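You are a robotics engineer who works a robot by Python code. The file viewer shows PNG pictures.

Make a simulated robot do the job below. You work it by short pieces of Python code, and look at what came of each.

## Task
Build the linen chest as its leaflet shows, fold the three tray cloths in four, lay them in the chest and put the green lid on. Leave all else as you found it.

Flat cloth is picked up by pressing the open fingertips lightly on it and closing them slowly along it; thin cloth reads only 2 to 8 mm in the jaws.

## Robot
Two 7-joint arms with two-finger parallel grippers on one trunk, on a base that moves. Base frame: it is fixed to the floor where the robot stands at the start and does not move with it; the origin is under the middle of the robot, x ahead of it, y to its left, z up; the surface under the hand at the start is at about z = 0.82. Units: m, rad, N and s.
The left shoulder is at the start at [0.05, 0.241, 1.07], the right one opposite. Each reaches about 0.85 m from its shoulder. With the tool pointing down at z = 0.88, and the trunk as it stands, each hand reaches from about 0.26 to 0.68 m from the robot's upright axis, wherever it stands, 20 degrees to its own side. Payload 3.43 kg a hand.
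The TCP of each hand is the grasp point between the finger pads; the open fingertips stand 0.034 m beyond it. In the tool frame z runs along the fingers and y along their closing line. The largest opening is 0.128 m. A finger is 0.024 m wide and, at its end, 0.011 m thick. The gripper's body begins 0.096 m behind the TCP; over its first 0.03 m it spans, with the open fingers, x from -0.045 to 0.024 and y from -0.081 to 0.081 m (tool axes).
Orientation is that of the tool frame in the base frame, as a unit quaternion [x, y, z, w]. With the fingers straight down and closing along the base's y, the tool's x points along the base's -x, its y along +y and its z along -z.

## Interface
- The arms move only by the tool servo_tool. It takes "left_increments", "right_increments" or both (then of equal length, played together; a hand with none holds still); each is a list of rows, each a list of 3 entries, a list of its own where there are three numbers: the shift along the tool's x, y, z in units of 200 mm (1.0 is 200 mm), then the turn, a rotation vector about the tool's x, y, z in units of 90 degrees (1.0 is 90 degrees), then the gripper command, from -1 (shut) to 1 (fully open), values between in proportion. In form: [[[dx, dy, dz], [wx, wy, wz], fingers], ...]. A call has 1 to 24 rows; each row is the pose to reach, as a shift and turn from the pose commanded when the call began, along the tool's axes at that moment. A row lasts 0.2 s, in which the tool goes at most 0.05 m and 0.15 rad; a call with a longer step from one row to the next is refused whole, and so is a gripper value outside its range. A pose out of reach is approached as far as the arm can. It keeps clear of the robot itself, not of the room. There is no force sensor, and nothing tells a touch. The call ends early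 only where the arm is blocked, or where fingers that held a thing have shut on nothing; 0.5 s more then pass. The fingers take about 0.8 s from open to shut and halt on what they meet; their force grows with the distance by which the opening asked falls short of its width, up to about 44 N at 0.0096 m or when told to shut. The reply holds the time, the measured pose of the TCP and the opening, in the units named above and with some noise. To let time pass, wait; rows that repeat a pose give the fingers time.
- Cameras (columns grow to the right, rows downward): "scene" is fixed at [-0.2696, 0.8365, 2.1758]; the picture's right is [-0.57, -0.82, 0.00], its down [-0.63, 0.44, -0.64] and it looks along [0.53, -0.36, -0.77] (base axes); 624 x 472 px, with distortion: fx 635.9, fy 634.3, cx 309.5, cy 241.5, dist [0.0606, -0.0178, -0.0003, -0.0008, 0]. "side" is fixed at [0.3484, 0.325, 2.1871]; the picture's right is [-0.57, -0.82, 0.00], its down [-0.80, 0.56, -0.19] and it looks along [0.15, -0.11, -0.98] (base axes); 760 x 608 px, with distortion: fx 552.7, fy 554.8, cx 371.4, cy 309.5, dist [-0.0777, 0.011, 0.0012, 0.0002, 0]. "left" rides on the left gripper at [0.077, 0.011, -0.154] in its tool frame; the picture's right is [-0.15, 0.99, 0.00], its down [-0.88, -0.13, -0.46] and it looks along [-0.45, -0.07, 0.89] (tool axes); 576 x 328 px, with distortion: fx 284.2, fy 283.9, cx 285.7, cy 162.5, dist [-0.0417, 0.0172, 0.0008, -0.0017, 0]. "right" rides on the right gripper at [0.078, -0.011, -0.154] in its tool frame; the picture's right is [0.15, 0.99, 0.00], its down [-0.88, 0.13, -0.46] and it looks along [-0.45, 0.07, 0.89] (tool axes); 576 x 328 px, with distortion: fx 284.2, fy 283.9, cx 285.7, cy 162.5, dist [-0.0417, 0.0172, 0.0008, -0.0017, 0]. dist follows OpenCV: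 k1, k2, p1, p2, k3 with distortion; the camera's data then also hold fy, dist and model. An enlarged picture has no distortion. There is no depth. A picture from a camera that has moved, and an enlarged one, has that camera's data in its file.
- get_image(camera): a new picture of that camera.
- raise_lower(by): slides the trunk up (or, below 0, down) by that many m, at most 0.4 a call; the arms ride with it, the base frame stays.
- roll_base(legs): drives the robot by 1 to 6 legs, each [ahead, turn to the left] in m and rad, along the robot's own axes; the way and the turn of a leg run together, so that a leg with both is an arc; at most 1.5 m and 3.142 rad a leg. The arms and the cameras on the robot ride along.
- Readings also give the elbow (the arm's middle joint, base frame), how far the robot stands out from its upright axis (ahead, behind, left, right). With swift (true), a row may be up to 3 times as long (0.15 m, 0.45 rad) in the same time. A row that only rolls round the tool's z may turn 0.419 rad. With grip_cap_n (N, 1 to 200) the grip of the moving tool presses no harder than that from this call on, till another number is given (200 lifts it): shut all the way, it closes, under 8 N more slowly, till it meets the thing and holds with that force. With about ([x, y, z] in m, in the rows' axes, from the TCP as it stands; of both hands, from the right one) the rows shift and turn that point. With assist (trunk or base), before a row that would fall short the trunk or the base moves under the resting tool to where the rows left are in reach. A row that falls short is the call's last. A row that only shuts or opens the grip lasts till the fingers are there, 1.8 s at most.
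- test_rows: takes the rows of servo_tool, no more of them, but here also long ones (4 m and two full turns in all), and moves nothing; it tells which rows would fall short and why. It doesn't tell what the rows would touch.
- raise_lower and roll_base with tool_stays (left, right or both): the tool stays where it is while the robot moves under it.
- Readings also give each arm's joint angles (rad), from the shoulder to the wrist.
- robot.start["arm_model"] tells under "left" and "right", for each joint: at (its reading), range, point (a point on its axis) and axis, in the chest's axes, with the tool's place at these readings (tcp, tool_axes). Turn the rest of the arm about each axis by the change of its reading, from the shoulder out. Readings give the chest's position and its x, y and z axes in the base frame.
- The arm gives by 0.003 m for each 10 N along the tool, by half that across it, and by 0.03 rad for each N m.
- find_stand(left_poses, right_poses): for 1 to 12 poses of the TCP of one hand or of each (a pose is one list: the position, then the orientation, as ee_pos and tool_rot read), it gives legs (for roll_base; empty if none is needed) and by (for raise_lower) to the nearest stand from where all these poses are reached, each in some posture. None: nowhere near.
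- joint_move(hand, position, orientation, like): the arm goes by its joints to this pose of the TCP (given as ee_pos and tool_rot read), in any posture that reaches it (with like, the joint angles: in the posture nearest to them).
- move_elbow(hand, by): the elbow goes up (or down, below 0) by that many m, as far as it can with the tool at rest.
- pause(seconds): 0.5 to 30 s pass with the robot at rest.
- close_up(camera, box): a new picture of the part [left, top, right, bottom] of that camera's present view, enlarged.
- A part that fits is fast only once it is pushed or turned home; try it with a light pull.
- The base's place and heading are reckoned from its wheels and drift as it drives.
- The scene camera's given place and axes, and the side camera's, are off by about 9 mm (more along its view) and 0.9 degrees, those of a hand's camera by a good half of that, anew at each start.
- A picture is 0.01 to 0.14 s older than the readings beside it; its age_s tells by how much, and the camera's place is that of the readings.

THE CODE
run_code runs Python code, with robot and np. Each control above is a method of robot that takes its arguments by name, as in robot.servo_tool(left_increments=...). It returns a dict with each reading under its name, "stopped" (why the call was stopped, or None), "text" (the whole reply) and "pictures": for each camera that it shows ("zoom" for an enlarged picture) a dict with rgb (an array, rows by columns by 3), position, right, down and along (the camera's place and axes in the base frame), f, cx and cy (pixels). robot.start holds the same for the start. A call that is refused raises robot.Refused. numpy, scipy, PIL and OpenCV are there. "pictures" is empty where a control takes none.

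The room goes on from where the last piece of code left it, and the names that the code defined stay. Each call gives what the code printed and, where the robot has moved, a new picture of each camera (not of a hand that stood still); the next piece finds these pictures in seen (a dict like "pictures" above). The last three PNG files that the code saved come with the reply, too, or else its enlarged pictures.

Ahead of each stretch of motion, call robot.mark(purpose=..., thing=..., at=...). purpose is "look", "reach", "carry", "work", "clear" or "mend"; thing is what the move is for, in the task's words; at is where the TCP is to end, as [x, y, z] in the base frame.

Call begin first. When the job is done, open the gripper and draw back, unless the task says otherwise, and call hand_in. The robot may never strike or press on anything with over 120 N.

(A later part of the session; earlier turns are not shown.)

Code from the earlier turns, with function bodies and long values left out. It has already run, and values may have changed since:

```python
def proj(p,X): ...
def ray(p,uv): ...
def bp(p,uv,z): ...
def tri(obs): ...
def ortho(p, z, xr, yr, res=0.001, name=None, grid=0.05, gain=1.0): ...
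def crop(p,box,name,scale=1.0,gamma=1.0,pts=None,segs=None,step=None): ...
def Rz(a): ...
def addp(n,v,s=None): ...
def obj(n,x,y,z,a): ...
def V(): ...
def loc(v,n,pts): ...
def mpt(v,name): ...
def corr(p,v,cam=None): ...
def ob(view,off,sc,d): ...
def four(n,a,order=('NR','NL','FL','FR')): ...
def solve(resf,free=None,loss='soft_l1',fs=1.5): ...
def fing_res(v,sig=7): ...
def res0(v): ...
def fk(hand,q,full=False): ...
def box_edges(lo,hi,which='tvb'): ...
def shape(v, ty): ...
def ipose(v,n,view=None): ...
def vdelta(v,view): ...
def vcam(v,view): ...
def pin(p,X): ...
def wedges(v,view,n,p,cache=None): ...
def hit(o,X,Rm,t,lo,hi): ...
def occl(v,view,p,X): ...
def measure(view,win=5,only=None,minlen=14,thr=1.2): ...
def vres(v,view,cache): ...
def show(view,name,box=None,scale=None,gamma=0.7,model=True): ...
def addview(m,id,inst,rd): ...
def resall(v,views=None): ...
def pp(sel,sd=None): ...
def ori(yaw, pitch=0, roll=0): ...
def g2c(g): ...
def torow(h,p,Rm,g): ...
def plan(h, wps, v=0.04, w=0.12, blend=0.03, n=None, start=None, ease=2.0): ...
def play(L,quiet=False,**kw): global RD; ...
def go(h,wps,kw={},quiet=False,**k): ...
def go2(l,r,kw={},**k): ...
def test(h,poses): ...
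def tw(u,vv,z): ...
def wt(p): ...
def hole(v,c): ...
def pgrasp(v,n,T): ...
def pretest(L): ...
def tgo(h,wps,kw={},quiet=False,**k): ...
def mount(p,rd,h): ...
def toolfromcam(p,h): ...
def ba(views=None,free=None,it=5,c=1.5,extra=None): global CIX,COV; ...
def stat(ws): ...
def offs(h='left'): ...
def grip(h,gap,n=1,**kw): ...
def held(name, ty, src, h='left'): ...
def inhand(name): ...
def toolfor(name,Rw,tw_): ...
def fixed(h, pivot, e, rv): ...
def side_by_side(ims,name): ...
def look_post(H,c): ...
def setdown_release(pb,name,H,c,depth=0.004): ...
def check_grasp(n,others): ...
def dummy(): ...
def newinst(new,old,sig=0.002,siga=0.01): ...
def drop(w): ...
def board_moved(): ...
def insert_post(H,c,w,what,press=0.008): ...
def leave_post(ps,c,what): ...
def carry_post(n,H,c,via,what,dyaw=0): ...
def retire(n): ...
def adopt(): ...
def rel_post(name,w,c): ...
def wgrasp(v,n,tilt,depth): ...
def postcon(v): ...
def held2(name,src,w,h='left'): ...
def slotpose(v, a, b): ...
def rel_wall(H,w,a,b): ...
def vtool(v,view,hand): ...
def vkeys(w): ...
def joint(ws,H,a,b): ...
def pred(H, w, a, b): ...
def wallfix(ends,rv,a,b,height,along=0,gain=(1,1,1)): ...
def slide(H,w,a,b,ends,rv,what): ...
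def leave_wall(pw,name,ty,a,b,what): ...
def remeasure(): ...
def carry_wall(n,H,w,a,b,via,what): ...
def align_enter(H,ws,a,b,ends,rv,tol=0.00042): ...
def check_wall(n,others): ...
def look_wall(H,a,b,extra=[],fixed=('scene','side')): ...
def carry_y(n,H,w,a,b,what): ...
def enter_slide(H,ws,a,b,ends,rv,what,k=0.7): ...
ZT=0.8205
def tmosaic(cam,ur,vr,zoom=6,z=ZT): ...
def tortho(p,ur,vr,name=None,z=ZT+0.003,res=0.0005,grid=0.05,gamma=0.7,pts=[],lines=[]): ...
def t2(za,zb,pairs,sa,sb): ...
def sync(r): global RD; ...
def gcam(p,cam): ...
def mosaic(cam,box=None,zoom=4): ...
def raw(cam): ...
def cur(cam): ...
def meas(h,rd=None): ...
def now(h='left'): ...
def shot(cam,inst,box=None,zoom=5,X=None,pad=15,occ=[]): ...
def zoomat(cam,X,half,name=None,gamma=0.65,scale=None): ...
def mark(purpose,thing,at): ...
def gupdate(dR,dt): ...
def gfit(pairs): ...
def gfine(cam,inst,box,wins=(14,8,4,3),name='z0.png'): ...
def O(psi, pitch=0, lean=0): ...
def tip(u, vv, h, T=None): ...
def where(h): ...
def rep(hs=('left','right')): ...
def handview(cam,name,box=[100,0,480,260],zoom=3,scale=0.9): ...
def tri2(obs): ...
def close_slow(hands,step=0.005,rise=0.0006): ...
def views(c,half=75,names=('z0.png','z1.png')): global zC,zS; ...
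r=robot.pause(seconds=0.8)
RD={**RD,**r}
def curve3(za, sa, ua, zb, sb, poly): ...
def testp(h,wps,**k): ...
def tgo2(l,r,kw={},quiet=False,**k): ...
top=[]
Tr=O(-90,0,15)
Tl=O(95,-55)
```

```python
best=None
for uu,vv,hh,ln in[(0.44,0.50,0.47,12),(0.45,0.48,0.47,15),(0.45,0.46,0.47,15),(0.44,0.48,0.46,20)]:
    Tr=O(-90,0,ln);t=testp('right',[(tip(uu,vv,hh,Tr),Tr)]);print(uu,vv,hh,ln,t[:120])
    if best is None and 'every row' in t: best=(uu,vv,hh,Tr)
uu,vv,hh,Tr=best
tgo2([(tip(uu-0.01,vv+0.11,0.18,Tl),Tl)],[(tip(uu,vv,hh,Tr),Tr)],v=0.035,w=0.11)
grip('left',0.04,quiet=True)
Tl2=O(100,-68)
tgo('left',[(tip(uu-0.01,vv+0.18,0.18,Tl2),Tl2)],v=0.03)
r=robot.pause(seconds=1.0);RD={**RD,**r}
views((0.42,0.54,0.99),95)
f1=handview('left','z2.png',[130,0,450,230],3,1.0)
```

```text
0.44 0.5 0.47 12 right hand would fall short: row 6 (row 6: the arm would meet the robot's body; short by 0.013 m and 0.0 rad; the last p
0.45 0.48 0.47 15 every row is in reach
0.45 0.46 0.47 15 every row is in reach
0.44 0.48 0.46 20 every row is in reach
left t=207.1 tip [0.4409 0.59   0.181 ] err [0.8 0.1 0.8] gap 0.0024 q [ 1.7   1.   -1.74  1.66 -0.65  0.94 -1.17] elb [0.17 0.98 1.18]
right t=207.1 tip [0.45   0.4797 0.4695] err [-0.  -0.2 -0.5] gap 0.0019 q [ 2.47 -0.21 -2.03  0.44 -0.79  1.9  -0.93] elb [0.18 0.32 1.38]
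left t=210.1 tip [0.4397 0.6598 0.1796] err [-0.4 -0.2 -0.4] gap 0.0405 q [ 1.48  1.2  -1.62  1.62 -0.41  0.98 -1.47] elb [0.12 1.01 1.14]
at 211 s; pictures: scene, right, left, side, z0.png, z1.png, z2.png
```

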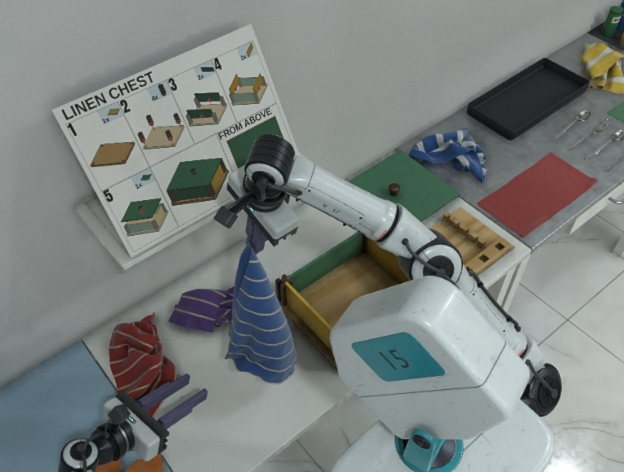

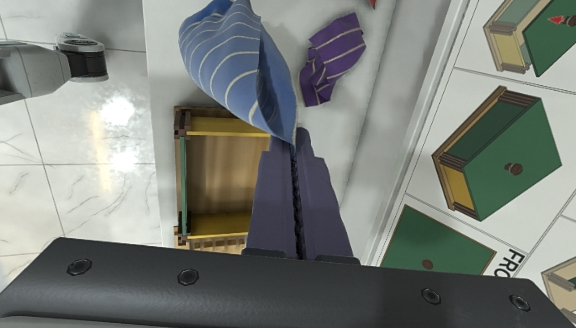

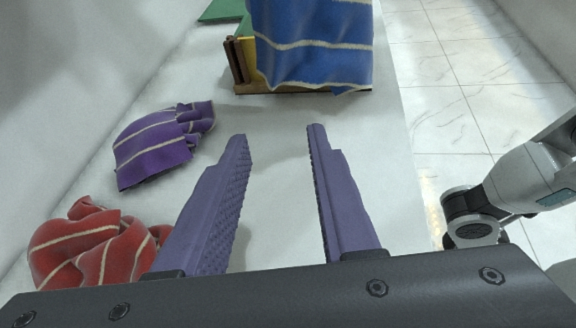

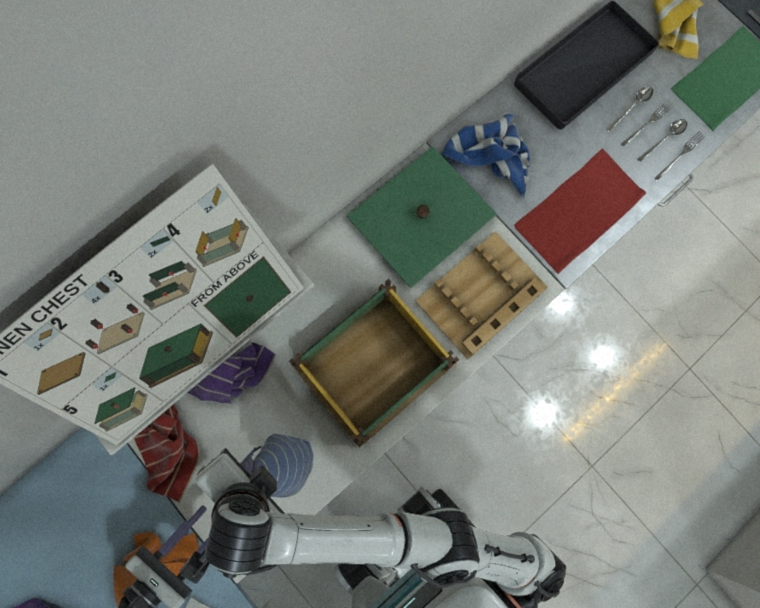

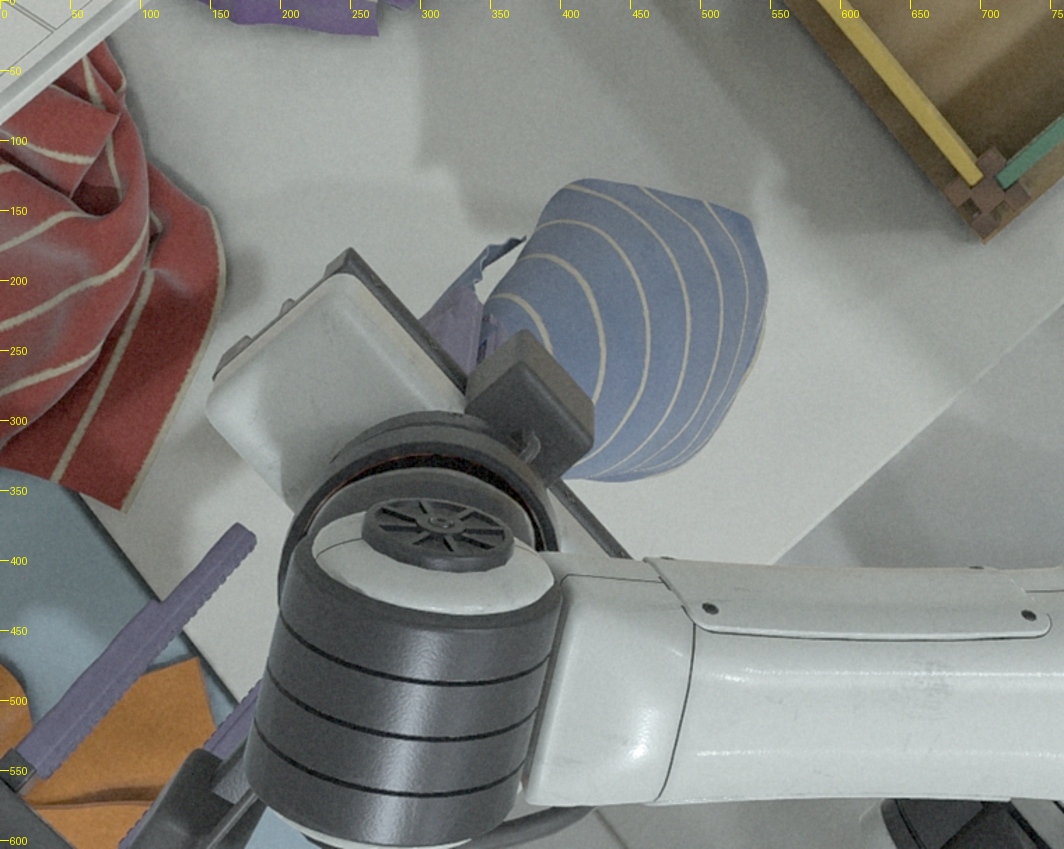

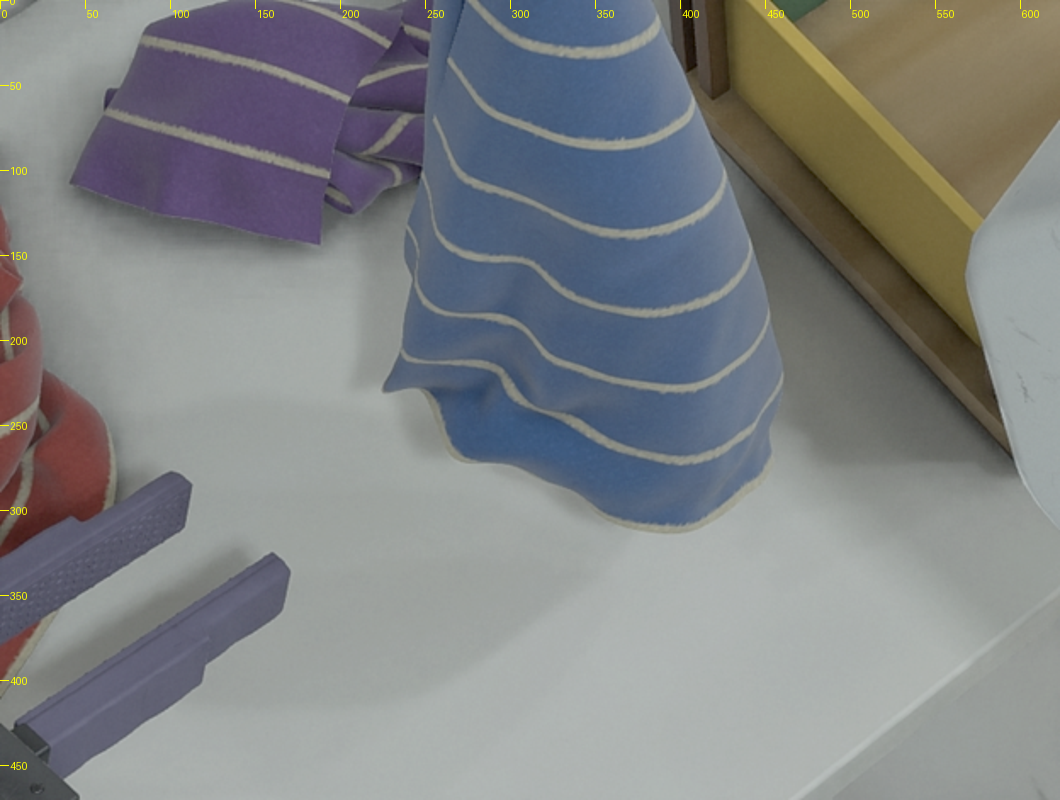

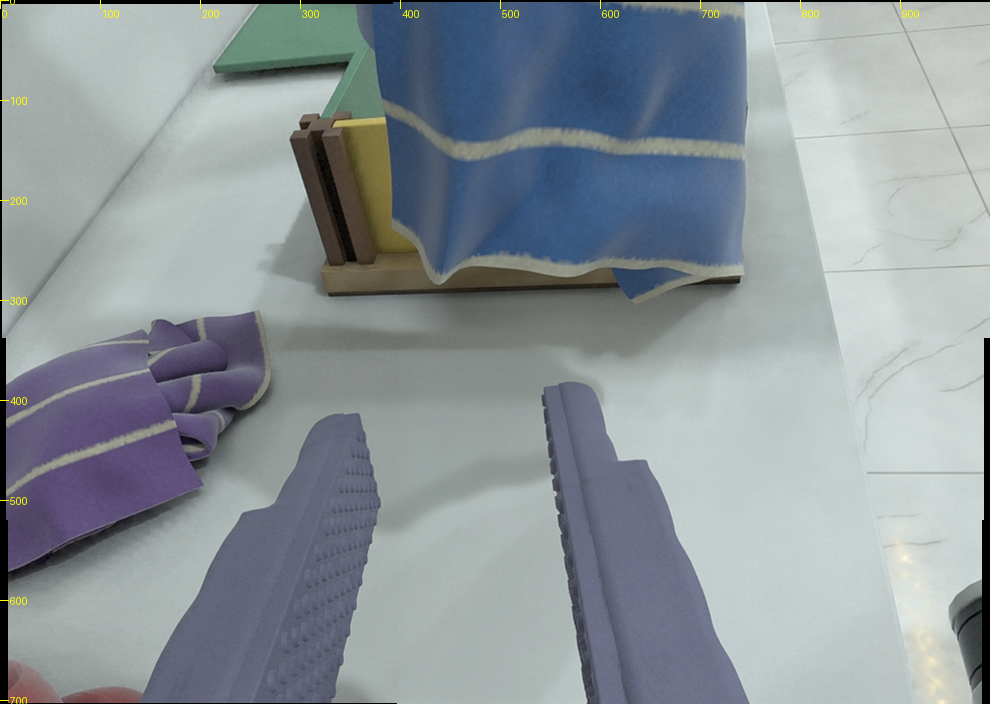

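```python
print('B',tri2([(zC,(383,391),1.7),(f1,(392,220),1.0)]))
print('s1',tri2([(zC,(401,349),1.7),(f1,(384,104),1.0)]))
print('kink',tri2([(zC,(455,460),1.7),(f1,(438,282),1.0)]))
print('mid',tri2([(zC,(660,532),1.7),(f1,(715,275),1.0)]))
print('E at h=.03',wt(bp(f1,(635,301),ZT+0.03)[0]))
f3=handview('right','z0.png',[160,0,330,160],5,1.0)
```

```text
B (array([0.4603, 0.5829, 0.1866]), [0.009, 0.009])
s1 (array([0.4562, 0.5752, 0.2156]), [0.0102, 0.0102])
kink (array([0.4479, 0.5677, 0.1497]), [0.0176, 0.0176])
mid (array([0.3698, 0.5204, 0.1215]), [0.0027, 0.0027])
E at h=.03 [0.4024 0.4092 0.8505]
at 211 s; pictures: z0.png
```

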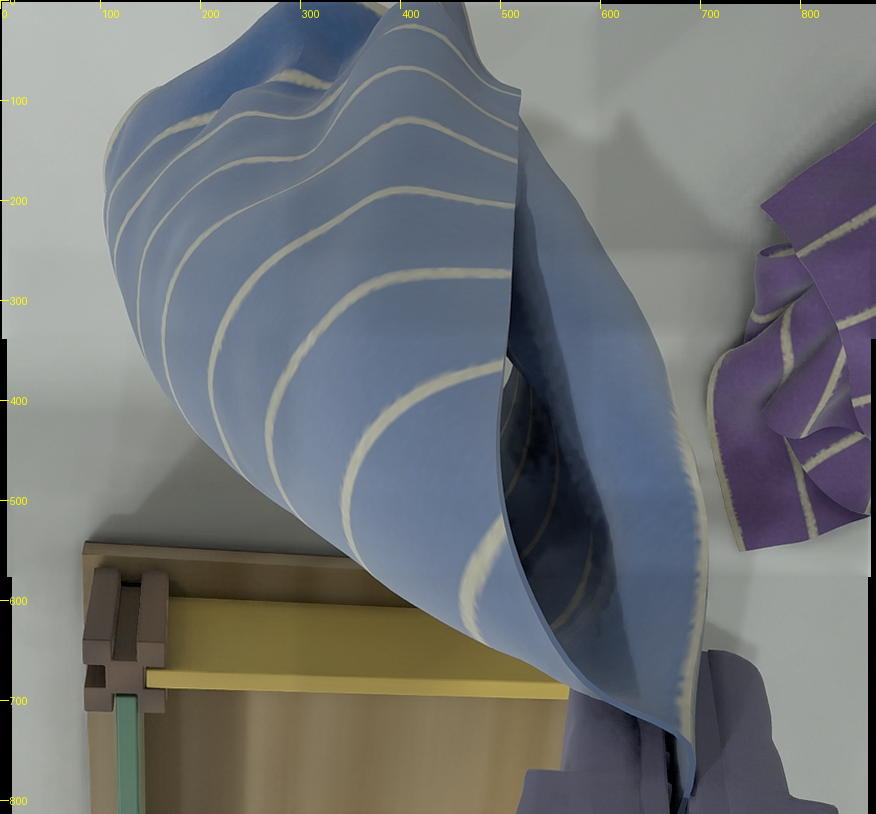

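```python
import inspect
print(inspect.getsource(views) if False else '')
rep()
views((0.45,0.54,ZT+0.28),0.30)
handview('right','z2.png',None,False,1.6) if False else None
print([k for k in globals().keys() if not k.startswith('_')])
```

```text
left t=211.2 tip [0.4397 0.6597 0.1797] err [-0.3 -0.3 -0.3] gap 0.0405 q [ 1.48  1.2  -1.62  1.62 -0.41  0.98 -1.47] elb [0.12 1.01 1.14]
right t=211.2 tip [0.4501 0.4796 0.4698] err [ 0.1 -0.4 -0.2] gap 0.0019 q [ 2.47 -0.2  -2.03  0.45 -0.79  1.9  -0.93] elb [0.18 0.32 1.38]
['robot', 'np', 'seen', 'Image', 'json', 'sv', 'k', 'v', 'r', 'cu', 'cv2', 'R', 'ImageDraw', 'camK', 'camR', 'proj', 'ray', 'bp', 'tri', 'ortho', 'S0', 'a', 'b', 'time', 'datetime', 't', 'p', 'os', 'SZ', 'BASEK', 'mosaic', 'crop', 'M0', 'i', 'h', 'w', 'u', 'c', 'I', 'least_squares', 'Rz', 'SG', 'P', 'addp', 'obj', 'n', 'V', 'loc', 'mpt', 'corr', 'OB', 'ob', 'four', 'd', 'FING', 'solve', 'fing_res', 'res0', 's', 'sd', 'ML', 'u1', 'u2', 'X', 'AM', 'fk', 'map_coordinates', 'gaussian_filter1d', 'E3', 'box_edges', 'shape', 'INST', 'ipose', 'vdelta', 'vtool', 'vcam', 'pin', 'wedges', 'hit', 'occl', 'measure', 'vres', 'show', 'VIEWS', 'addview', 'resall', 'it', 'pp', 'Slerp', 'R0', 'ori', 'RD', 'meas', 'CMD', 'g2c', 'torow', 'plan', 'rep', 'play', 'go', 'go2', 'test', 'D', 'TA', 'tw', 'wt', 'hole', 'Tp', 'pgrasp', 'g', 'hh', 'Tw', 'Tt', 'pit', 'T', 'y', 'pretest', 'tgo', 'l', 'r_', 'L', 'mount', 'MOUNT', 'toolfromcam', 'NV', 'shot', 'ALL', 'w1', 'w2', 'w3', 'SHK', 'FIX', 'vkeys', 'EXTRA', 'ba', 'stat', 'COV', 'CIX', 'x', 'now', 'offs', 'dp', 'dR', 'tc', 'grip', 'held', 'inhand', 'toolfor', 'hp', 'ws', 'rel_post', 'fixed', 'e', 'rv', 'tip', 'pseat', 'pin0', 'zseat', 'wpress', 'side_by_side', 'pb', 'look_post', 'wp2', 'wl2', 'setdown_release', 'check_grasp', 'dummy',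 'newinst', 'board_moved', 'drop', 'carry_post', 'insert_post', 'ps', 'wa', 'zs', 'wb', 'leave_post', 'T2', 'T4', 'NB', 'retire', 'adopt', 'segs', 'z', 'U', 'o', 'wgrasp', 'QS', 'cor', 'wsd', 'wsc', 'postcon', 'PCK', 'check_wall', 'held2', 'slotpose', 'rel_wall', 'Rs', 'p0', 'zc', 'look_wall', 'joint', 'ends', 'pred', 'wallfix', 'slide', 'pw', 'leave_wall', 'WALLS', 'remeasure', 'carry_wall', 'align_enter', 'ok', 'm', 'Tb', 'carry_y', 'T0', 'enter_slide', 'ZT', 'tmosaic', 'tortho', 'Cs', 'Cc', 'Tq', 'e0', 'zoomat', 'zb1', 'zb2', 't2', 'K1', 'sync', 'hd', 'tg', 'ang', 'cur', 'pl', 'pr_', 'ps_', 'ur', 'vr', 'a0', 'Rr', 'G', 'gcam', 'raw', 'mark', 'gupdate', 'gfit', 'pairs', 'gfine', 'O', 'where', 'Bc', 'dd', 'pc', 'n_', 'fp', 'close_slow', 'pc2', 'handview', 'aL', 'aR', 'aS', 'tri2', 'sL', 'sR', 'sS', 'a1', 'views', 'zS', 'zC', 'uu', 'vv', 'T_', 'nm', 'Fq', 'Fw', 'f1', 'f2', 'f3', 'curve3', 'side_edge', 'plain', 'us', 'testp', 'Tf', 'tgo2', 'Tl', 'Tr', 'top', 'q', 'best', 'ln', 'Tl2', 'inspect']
at 211 s; pictures: z0.png, z1.png
```

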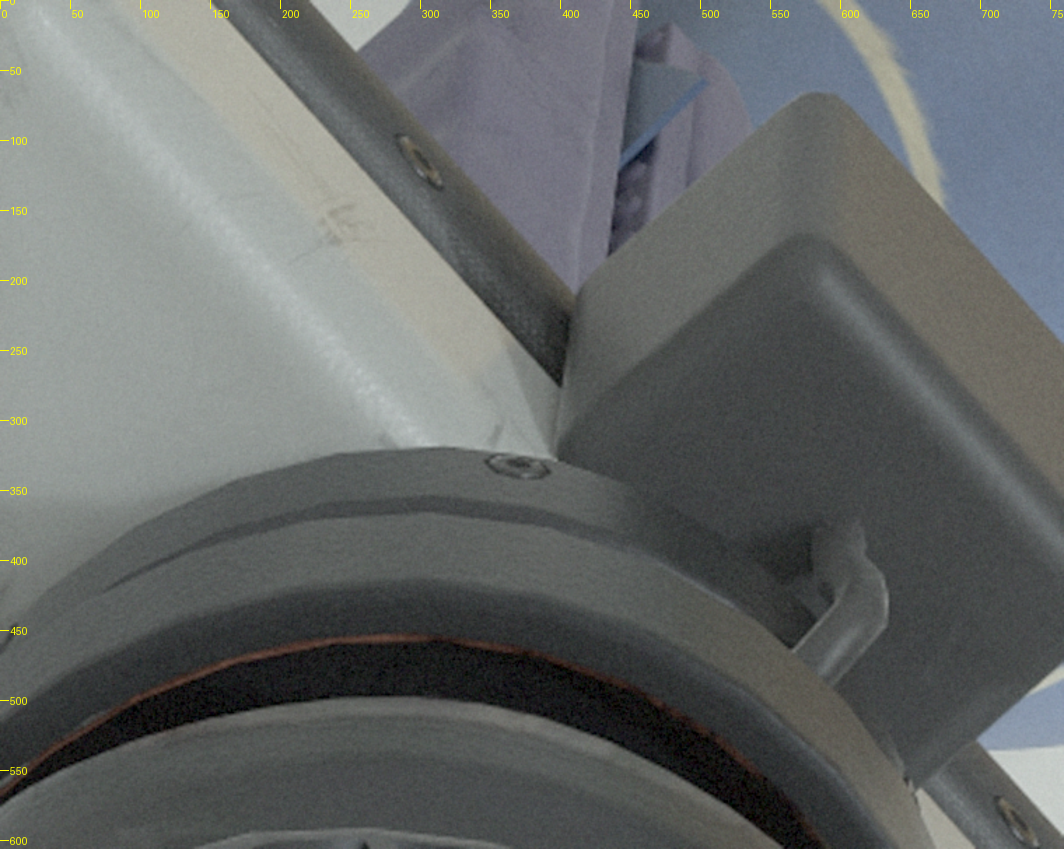

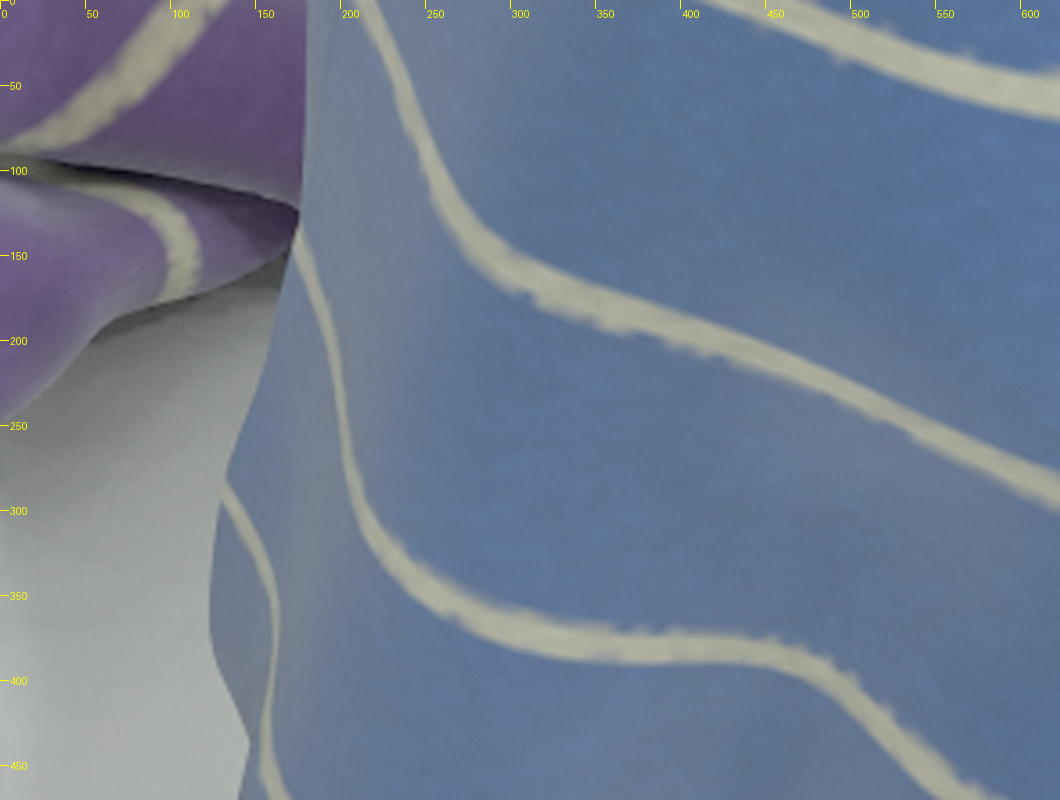

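```python
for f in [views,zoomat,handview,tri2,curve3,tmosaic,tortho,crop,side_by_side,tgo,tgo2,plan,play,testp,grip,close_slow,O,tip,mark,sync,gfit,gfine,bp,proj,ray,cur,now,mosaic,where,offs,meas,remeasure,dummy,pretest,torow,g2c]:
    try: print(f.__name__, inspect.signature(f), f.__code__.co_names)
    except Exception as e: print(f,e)
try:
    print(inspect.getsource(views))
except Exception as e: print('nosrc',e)
views((0.45,0.54,ZT+0.28),110)
aL=handview('left','z2.png',None,False,1.8) if False else None
```

```text
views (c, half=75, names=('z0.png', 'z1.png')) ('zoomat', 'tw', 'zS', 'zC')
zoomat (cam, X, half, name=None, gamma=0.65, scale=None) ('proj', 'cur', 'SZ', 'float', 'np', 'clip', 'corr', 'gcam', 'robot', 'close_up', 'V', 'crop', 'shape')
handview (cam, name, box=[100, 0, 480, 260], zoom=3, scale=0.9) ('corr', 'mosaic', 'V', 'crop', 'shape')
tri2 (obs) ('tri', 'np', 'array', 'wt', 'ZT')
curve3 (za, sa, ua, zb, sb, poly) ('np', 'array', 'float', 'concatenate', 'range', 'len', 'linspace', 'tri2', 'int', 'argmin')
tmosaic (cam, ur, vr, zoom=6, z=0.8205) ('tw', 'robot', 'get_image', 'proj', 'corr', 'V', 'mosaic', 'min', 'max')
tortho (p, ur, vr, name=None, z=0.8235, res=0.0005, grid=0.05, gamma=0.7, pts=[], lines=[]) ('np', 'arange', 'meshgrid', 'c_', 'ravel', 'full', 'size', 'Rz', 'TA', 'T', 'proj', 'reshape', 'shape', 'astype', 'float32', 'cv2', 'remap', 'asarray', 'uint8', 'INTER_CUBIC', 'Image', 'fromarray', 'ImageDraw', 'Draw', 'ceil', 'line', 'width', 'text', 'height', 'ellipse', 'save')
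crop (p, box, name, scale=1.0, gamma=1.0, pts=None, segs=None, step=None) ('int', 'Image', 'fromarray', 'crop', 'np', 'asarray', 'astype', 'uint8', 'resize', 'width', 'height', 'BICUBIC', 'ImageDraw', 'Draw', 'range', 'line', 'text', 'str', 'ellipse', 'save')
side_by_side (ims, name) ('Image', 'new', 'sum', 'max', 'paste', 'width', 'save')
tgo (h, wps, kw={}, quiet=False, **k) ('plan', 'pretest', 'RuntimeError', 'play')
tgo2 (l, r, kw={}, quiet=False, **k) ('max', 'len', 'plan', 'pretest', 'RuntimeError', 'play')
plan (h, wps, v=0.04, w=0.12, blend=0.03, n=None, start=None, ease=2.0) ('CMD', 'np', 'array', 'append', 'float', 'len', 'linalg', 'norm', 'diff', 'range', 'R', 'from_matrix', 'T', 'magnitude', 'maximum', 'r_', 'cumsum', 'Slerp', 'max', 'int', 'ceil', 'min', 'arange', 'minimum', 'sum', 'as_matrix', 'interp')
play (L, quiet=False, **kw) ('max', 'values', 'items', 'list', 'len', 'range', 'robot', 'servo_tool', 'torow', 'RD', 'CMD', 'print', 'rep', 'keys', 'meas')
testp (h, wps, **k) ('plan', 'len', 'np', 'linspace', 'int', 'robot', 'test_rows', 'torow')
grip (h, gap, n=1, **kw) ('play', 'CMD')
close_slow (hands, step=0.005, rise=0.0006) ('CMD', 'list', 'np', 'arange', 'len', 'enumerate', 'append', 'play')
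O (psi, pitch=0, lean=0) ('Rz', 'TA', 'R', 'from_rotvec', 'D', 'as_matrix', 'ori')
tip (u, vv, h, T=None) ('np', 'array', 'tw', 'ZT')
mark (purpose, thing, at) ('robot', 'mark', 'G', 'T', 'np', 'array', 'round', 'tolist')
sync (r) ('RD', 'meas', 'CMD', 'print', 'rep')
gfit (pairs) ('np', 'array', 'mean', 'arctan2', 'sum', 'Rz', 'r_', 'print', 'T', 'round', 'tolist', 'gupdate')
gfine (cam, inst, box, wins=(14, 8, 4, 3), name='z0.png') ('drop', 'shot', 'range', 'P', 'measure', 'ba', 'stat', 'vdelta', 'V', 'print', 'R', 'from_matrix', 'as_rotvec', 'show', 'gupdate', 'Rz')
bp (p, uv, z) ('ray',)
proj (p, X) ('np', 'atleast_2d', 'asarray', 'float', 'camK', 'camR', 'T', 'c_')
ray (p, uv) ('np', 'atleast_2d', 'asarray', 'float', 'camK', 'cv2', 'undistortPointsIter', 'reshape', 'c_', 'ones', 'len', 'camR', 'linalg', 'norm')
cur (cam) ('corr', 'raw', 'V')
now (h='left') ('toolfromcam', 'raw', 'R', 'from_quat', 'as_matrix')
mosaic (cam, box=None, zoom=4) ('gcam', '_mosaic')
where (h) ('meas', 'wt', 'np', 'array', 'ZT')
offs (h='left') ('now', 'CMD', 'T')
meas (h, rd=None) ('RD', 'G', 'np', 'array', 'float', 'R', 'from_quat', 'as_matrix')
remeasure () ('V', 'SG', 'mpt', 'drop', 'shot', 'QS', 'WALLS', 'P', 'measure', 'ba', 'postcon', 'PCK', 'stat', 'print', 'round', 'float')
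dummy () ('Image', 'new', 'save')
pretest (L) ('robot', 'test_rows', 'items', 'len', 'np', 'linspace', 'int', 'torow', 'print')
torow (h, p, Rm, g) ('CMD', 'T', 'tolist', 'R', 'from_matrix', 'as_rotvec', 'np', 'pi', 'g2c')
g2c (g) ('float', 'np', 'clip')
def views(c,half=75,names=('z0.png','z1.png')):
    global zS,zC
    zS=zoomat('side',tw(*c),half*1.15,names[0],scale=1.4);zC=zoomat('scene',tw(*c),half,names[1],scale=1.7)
at 211 s; pictures: z0.png, z1.png
```

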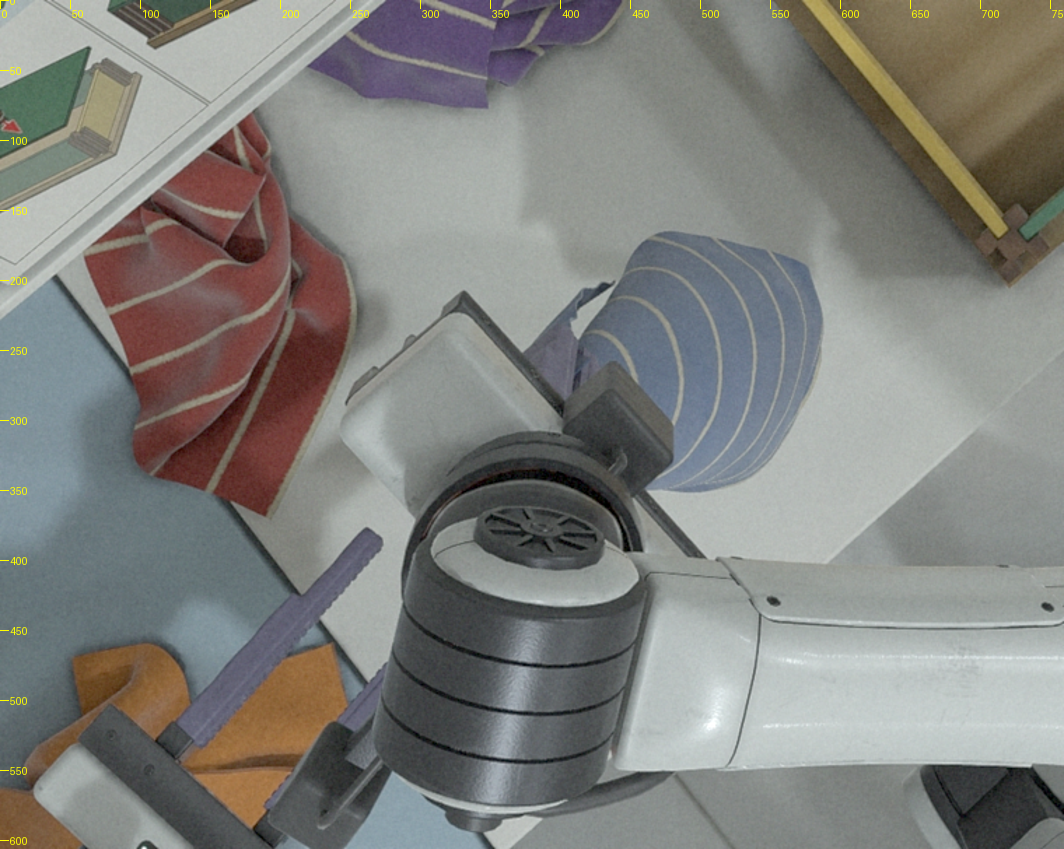

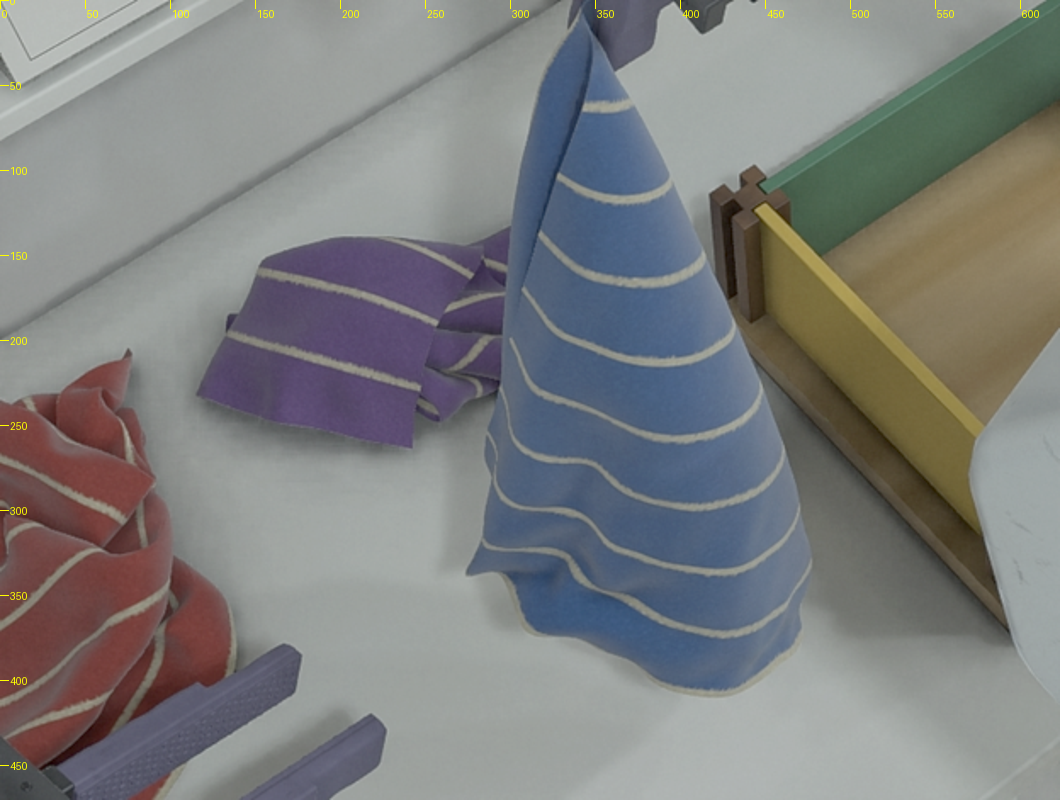

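```python
aL=handview('left','z0.png',[60,0,520,328],3,0.8)
aR=handview('right','z1.png',[60,0,520,328],3,0.8)
```

```text
at 211 s; pictures: z0.png, z1.png
```

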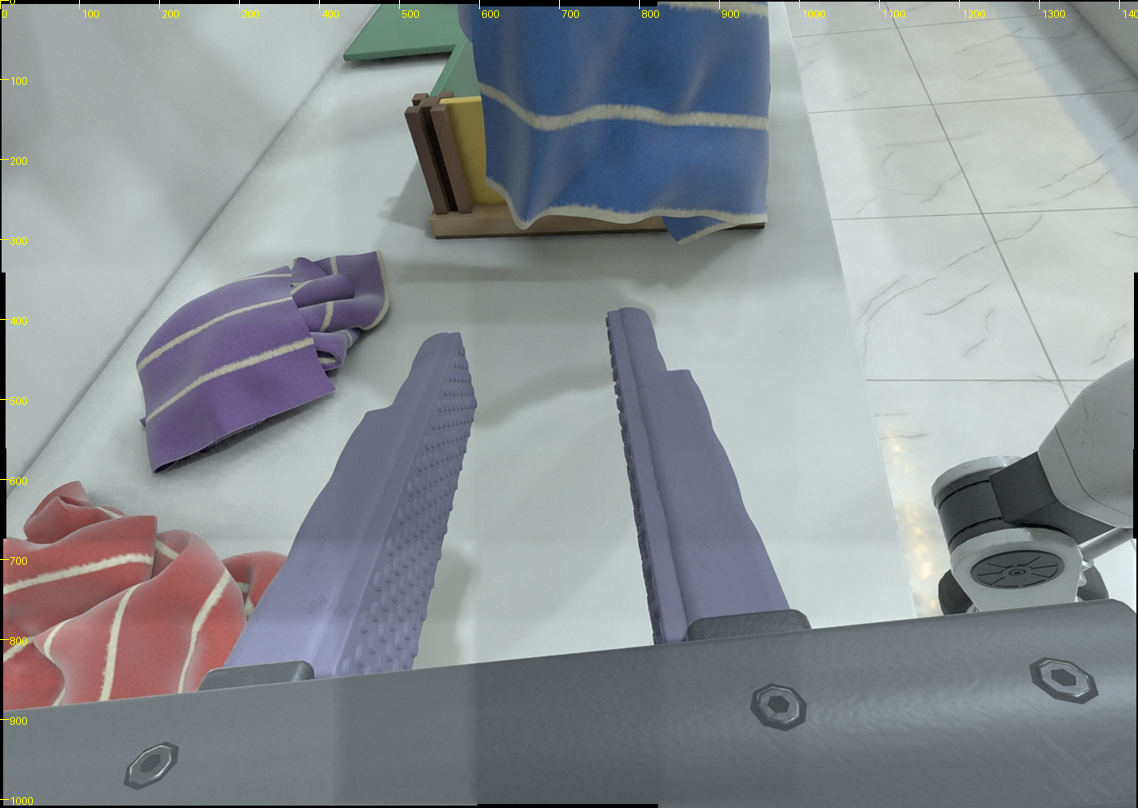

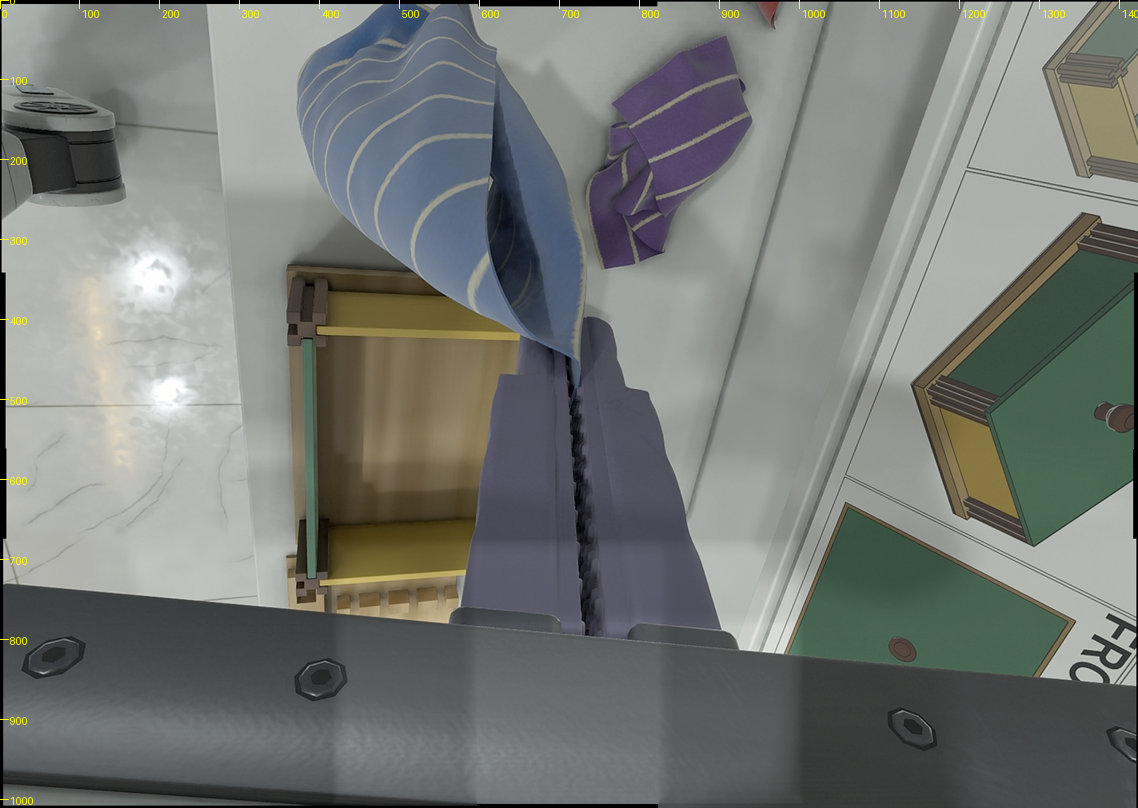

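```python
print('B',tri2([(aL,(487,178),.8),(zC,(466,575),1.7)]))
print('kink',tri2([(aL,(525,228),.8),(zC,(525,633),1.7)]))
print('s1',tri2([(aL,(479,82),.8),(zC,(483,541),1.7)]))
print('s1b',tri2([(aL,(540,123),.8),(zC,(560,552),1.7)]))
bot=[(466,575),(490,572),(505,575),(518,600),(525,630),(560,640),(610,655),(660,682),(710,693),(745,685),(780,660),(800,645)]
for u_ in [(487,178),(500,188),(512,208),(525,226),(560,212),(620,218),(700,213),(765,220)]:
    print(u_,curve3(aL,.8,u_,zC,1.7,bot))
zC=zoomat('scene',tw(0.46,0.53,ZT+0.13),50,'z1.png',scale=1.7)
aL2=handview('left','z0.png',[190,0,350,110],6,1.2)
```

```text
B (array([0.46  , 0.5832, 0.1869]), [0.0089, 0.0089])
kink (array([0.4476, 0.569 , 0.1508]), [0.0166, 0.0166])
s1 (array([0.4553, 0.5758, 0.2167]), [0.011, 0.011])
s1b (array([0.4457, 0.5441, 0.1849]), [0.0102, 0.0102])
(487, 178) (array([0.46  , 0.5832, 0.1869]), 0.0089, array([466., 575.]))
(500, 188) (array([0.4589, 0.5825, 0.1833]), 0.0061, array([466., 575.]))
(512, 208) (array([0.4595, 0.5809, 0.1753]), 0.0028, array([466., 575.]))
(525, 226) (array([0.4598, 0.5759, 0.1652]), 0.0, array([474.2759, 573.9655]))
(560, 212) (array([0.4473, 0.5664, 0.1644]), 0.0, array([508.5862, 581.8966]))
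(620, 218) (array([0.423 , 0.5748, 0.1662]), 0.0, array([524.7586, 628.9655]))
(700, 213) (array([0.3929, 0.5472, 0.1479]), 0.0, array([620.3448, 660.5862]))
(765, 220) (array([0.3642, 0.5211, 0.1256]), 0.0012, array([710., 693.]))
at 211 s; pictures: z1.png, z0.png
```

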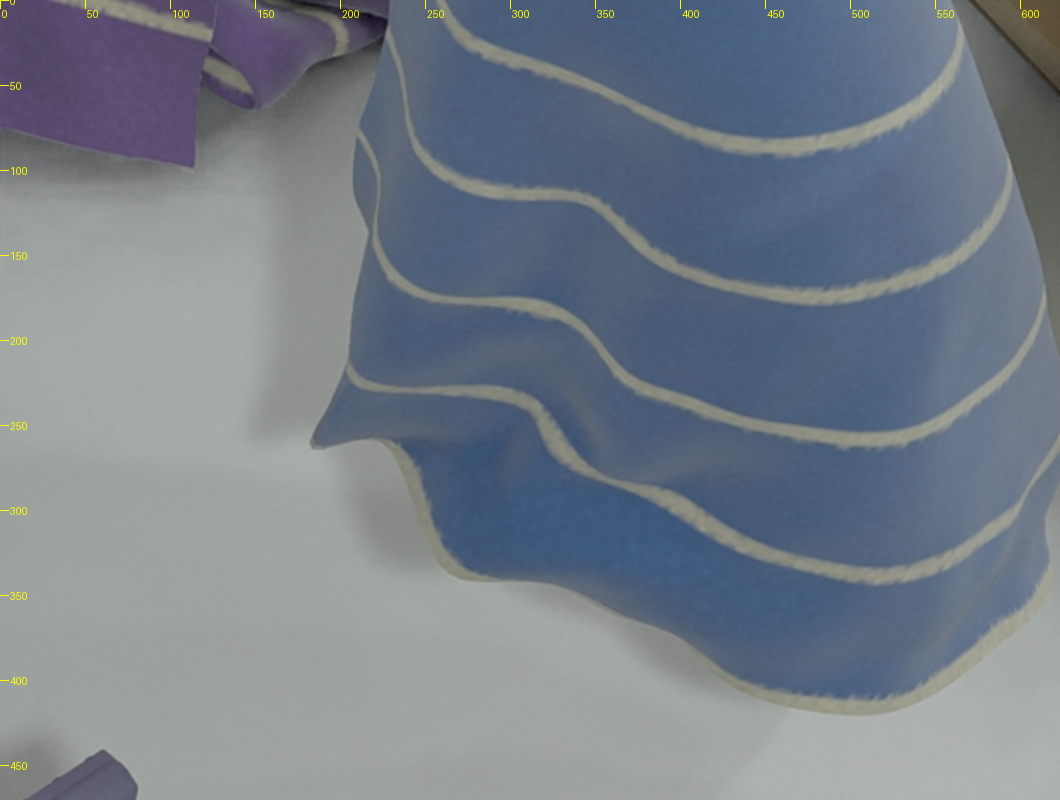

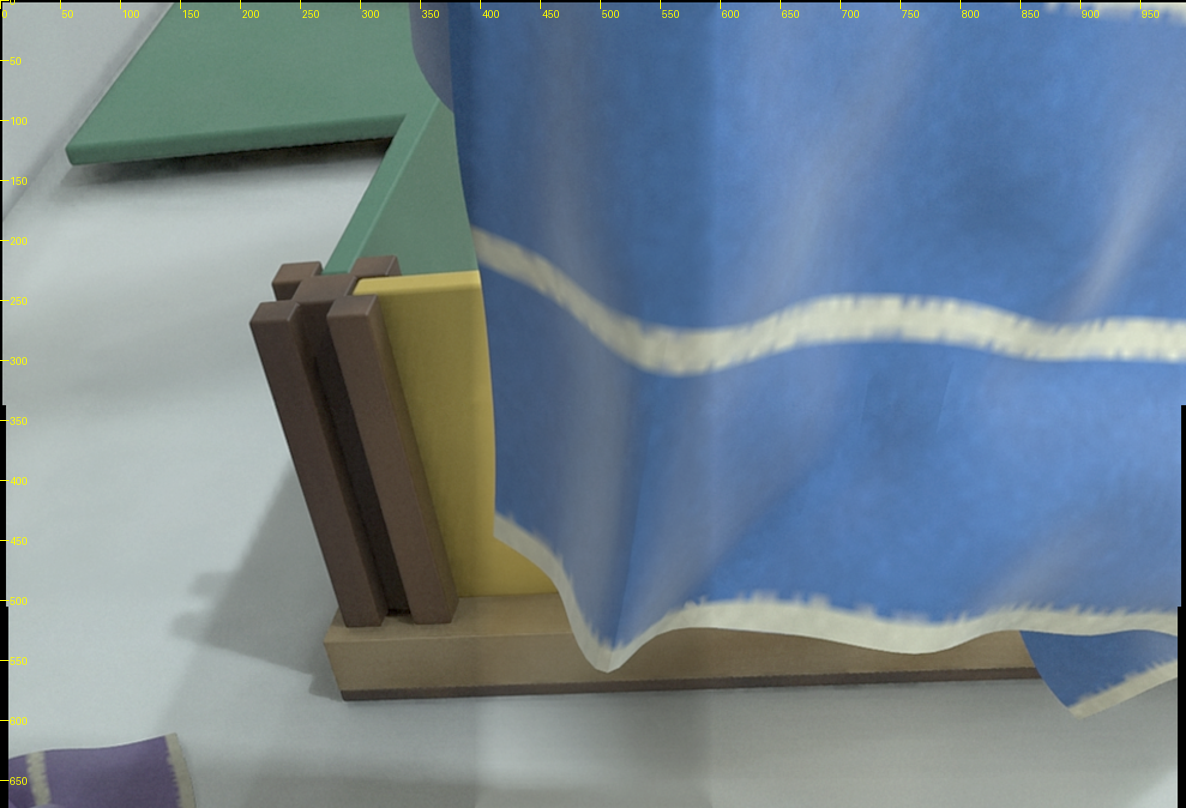

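```python
Tr=O(-15,0,15);Tl=O(95,-68)
mark('reach','blue tray cloth, second corner',tip(0.39,0.62,0.185,Tl))
tgo2([(tip(0.39,0.62,0.185,Tl),Tl,0.04)],[(tip(0.45,0.48,0.47,Tr),Tr,0.0)],v=0.04,w=0.12)
r=robot.pause(seconds=1.0);RD={**RD,**r}
views((0.42,0.50,ZT+0.2),65)
aL=handview('left','z2.png',[160,0,420,200],4,1.0)
```

```text
left t=214.4 tip [0.3898 0.6196 0.185 ] err [-0.2 -0.4 -0. ] gap 0.0405 q [ 1.53  1.24 -1.67  1.8  -0.43  0.92 -1.44] elb [0.11 1.01 1.15]
right t=214.4 tip [0.4503 0.48   0.4699] err [ 0.2  0.  -0.1] gap 0.0019 q [ 2.44 -0.2  -1.89  0.43 -0.93  1.93 -2.22] elb [0.19 0.32 1.38]
at 218 s; pictures: scene, right, left, side, z0.png, z1.png, z2.png
```

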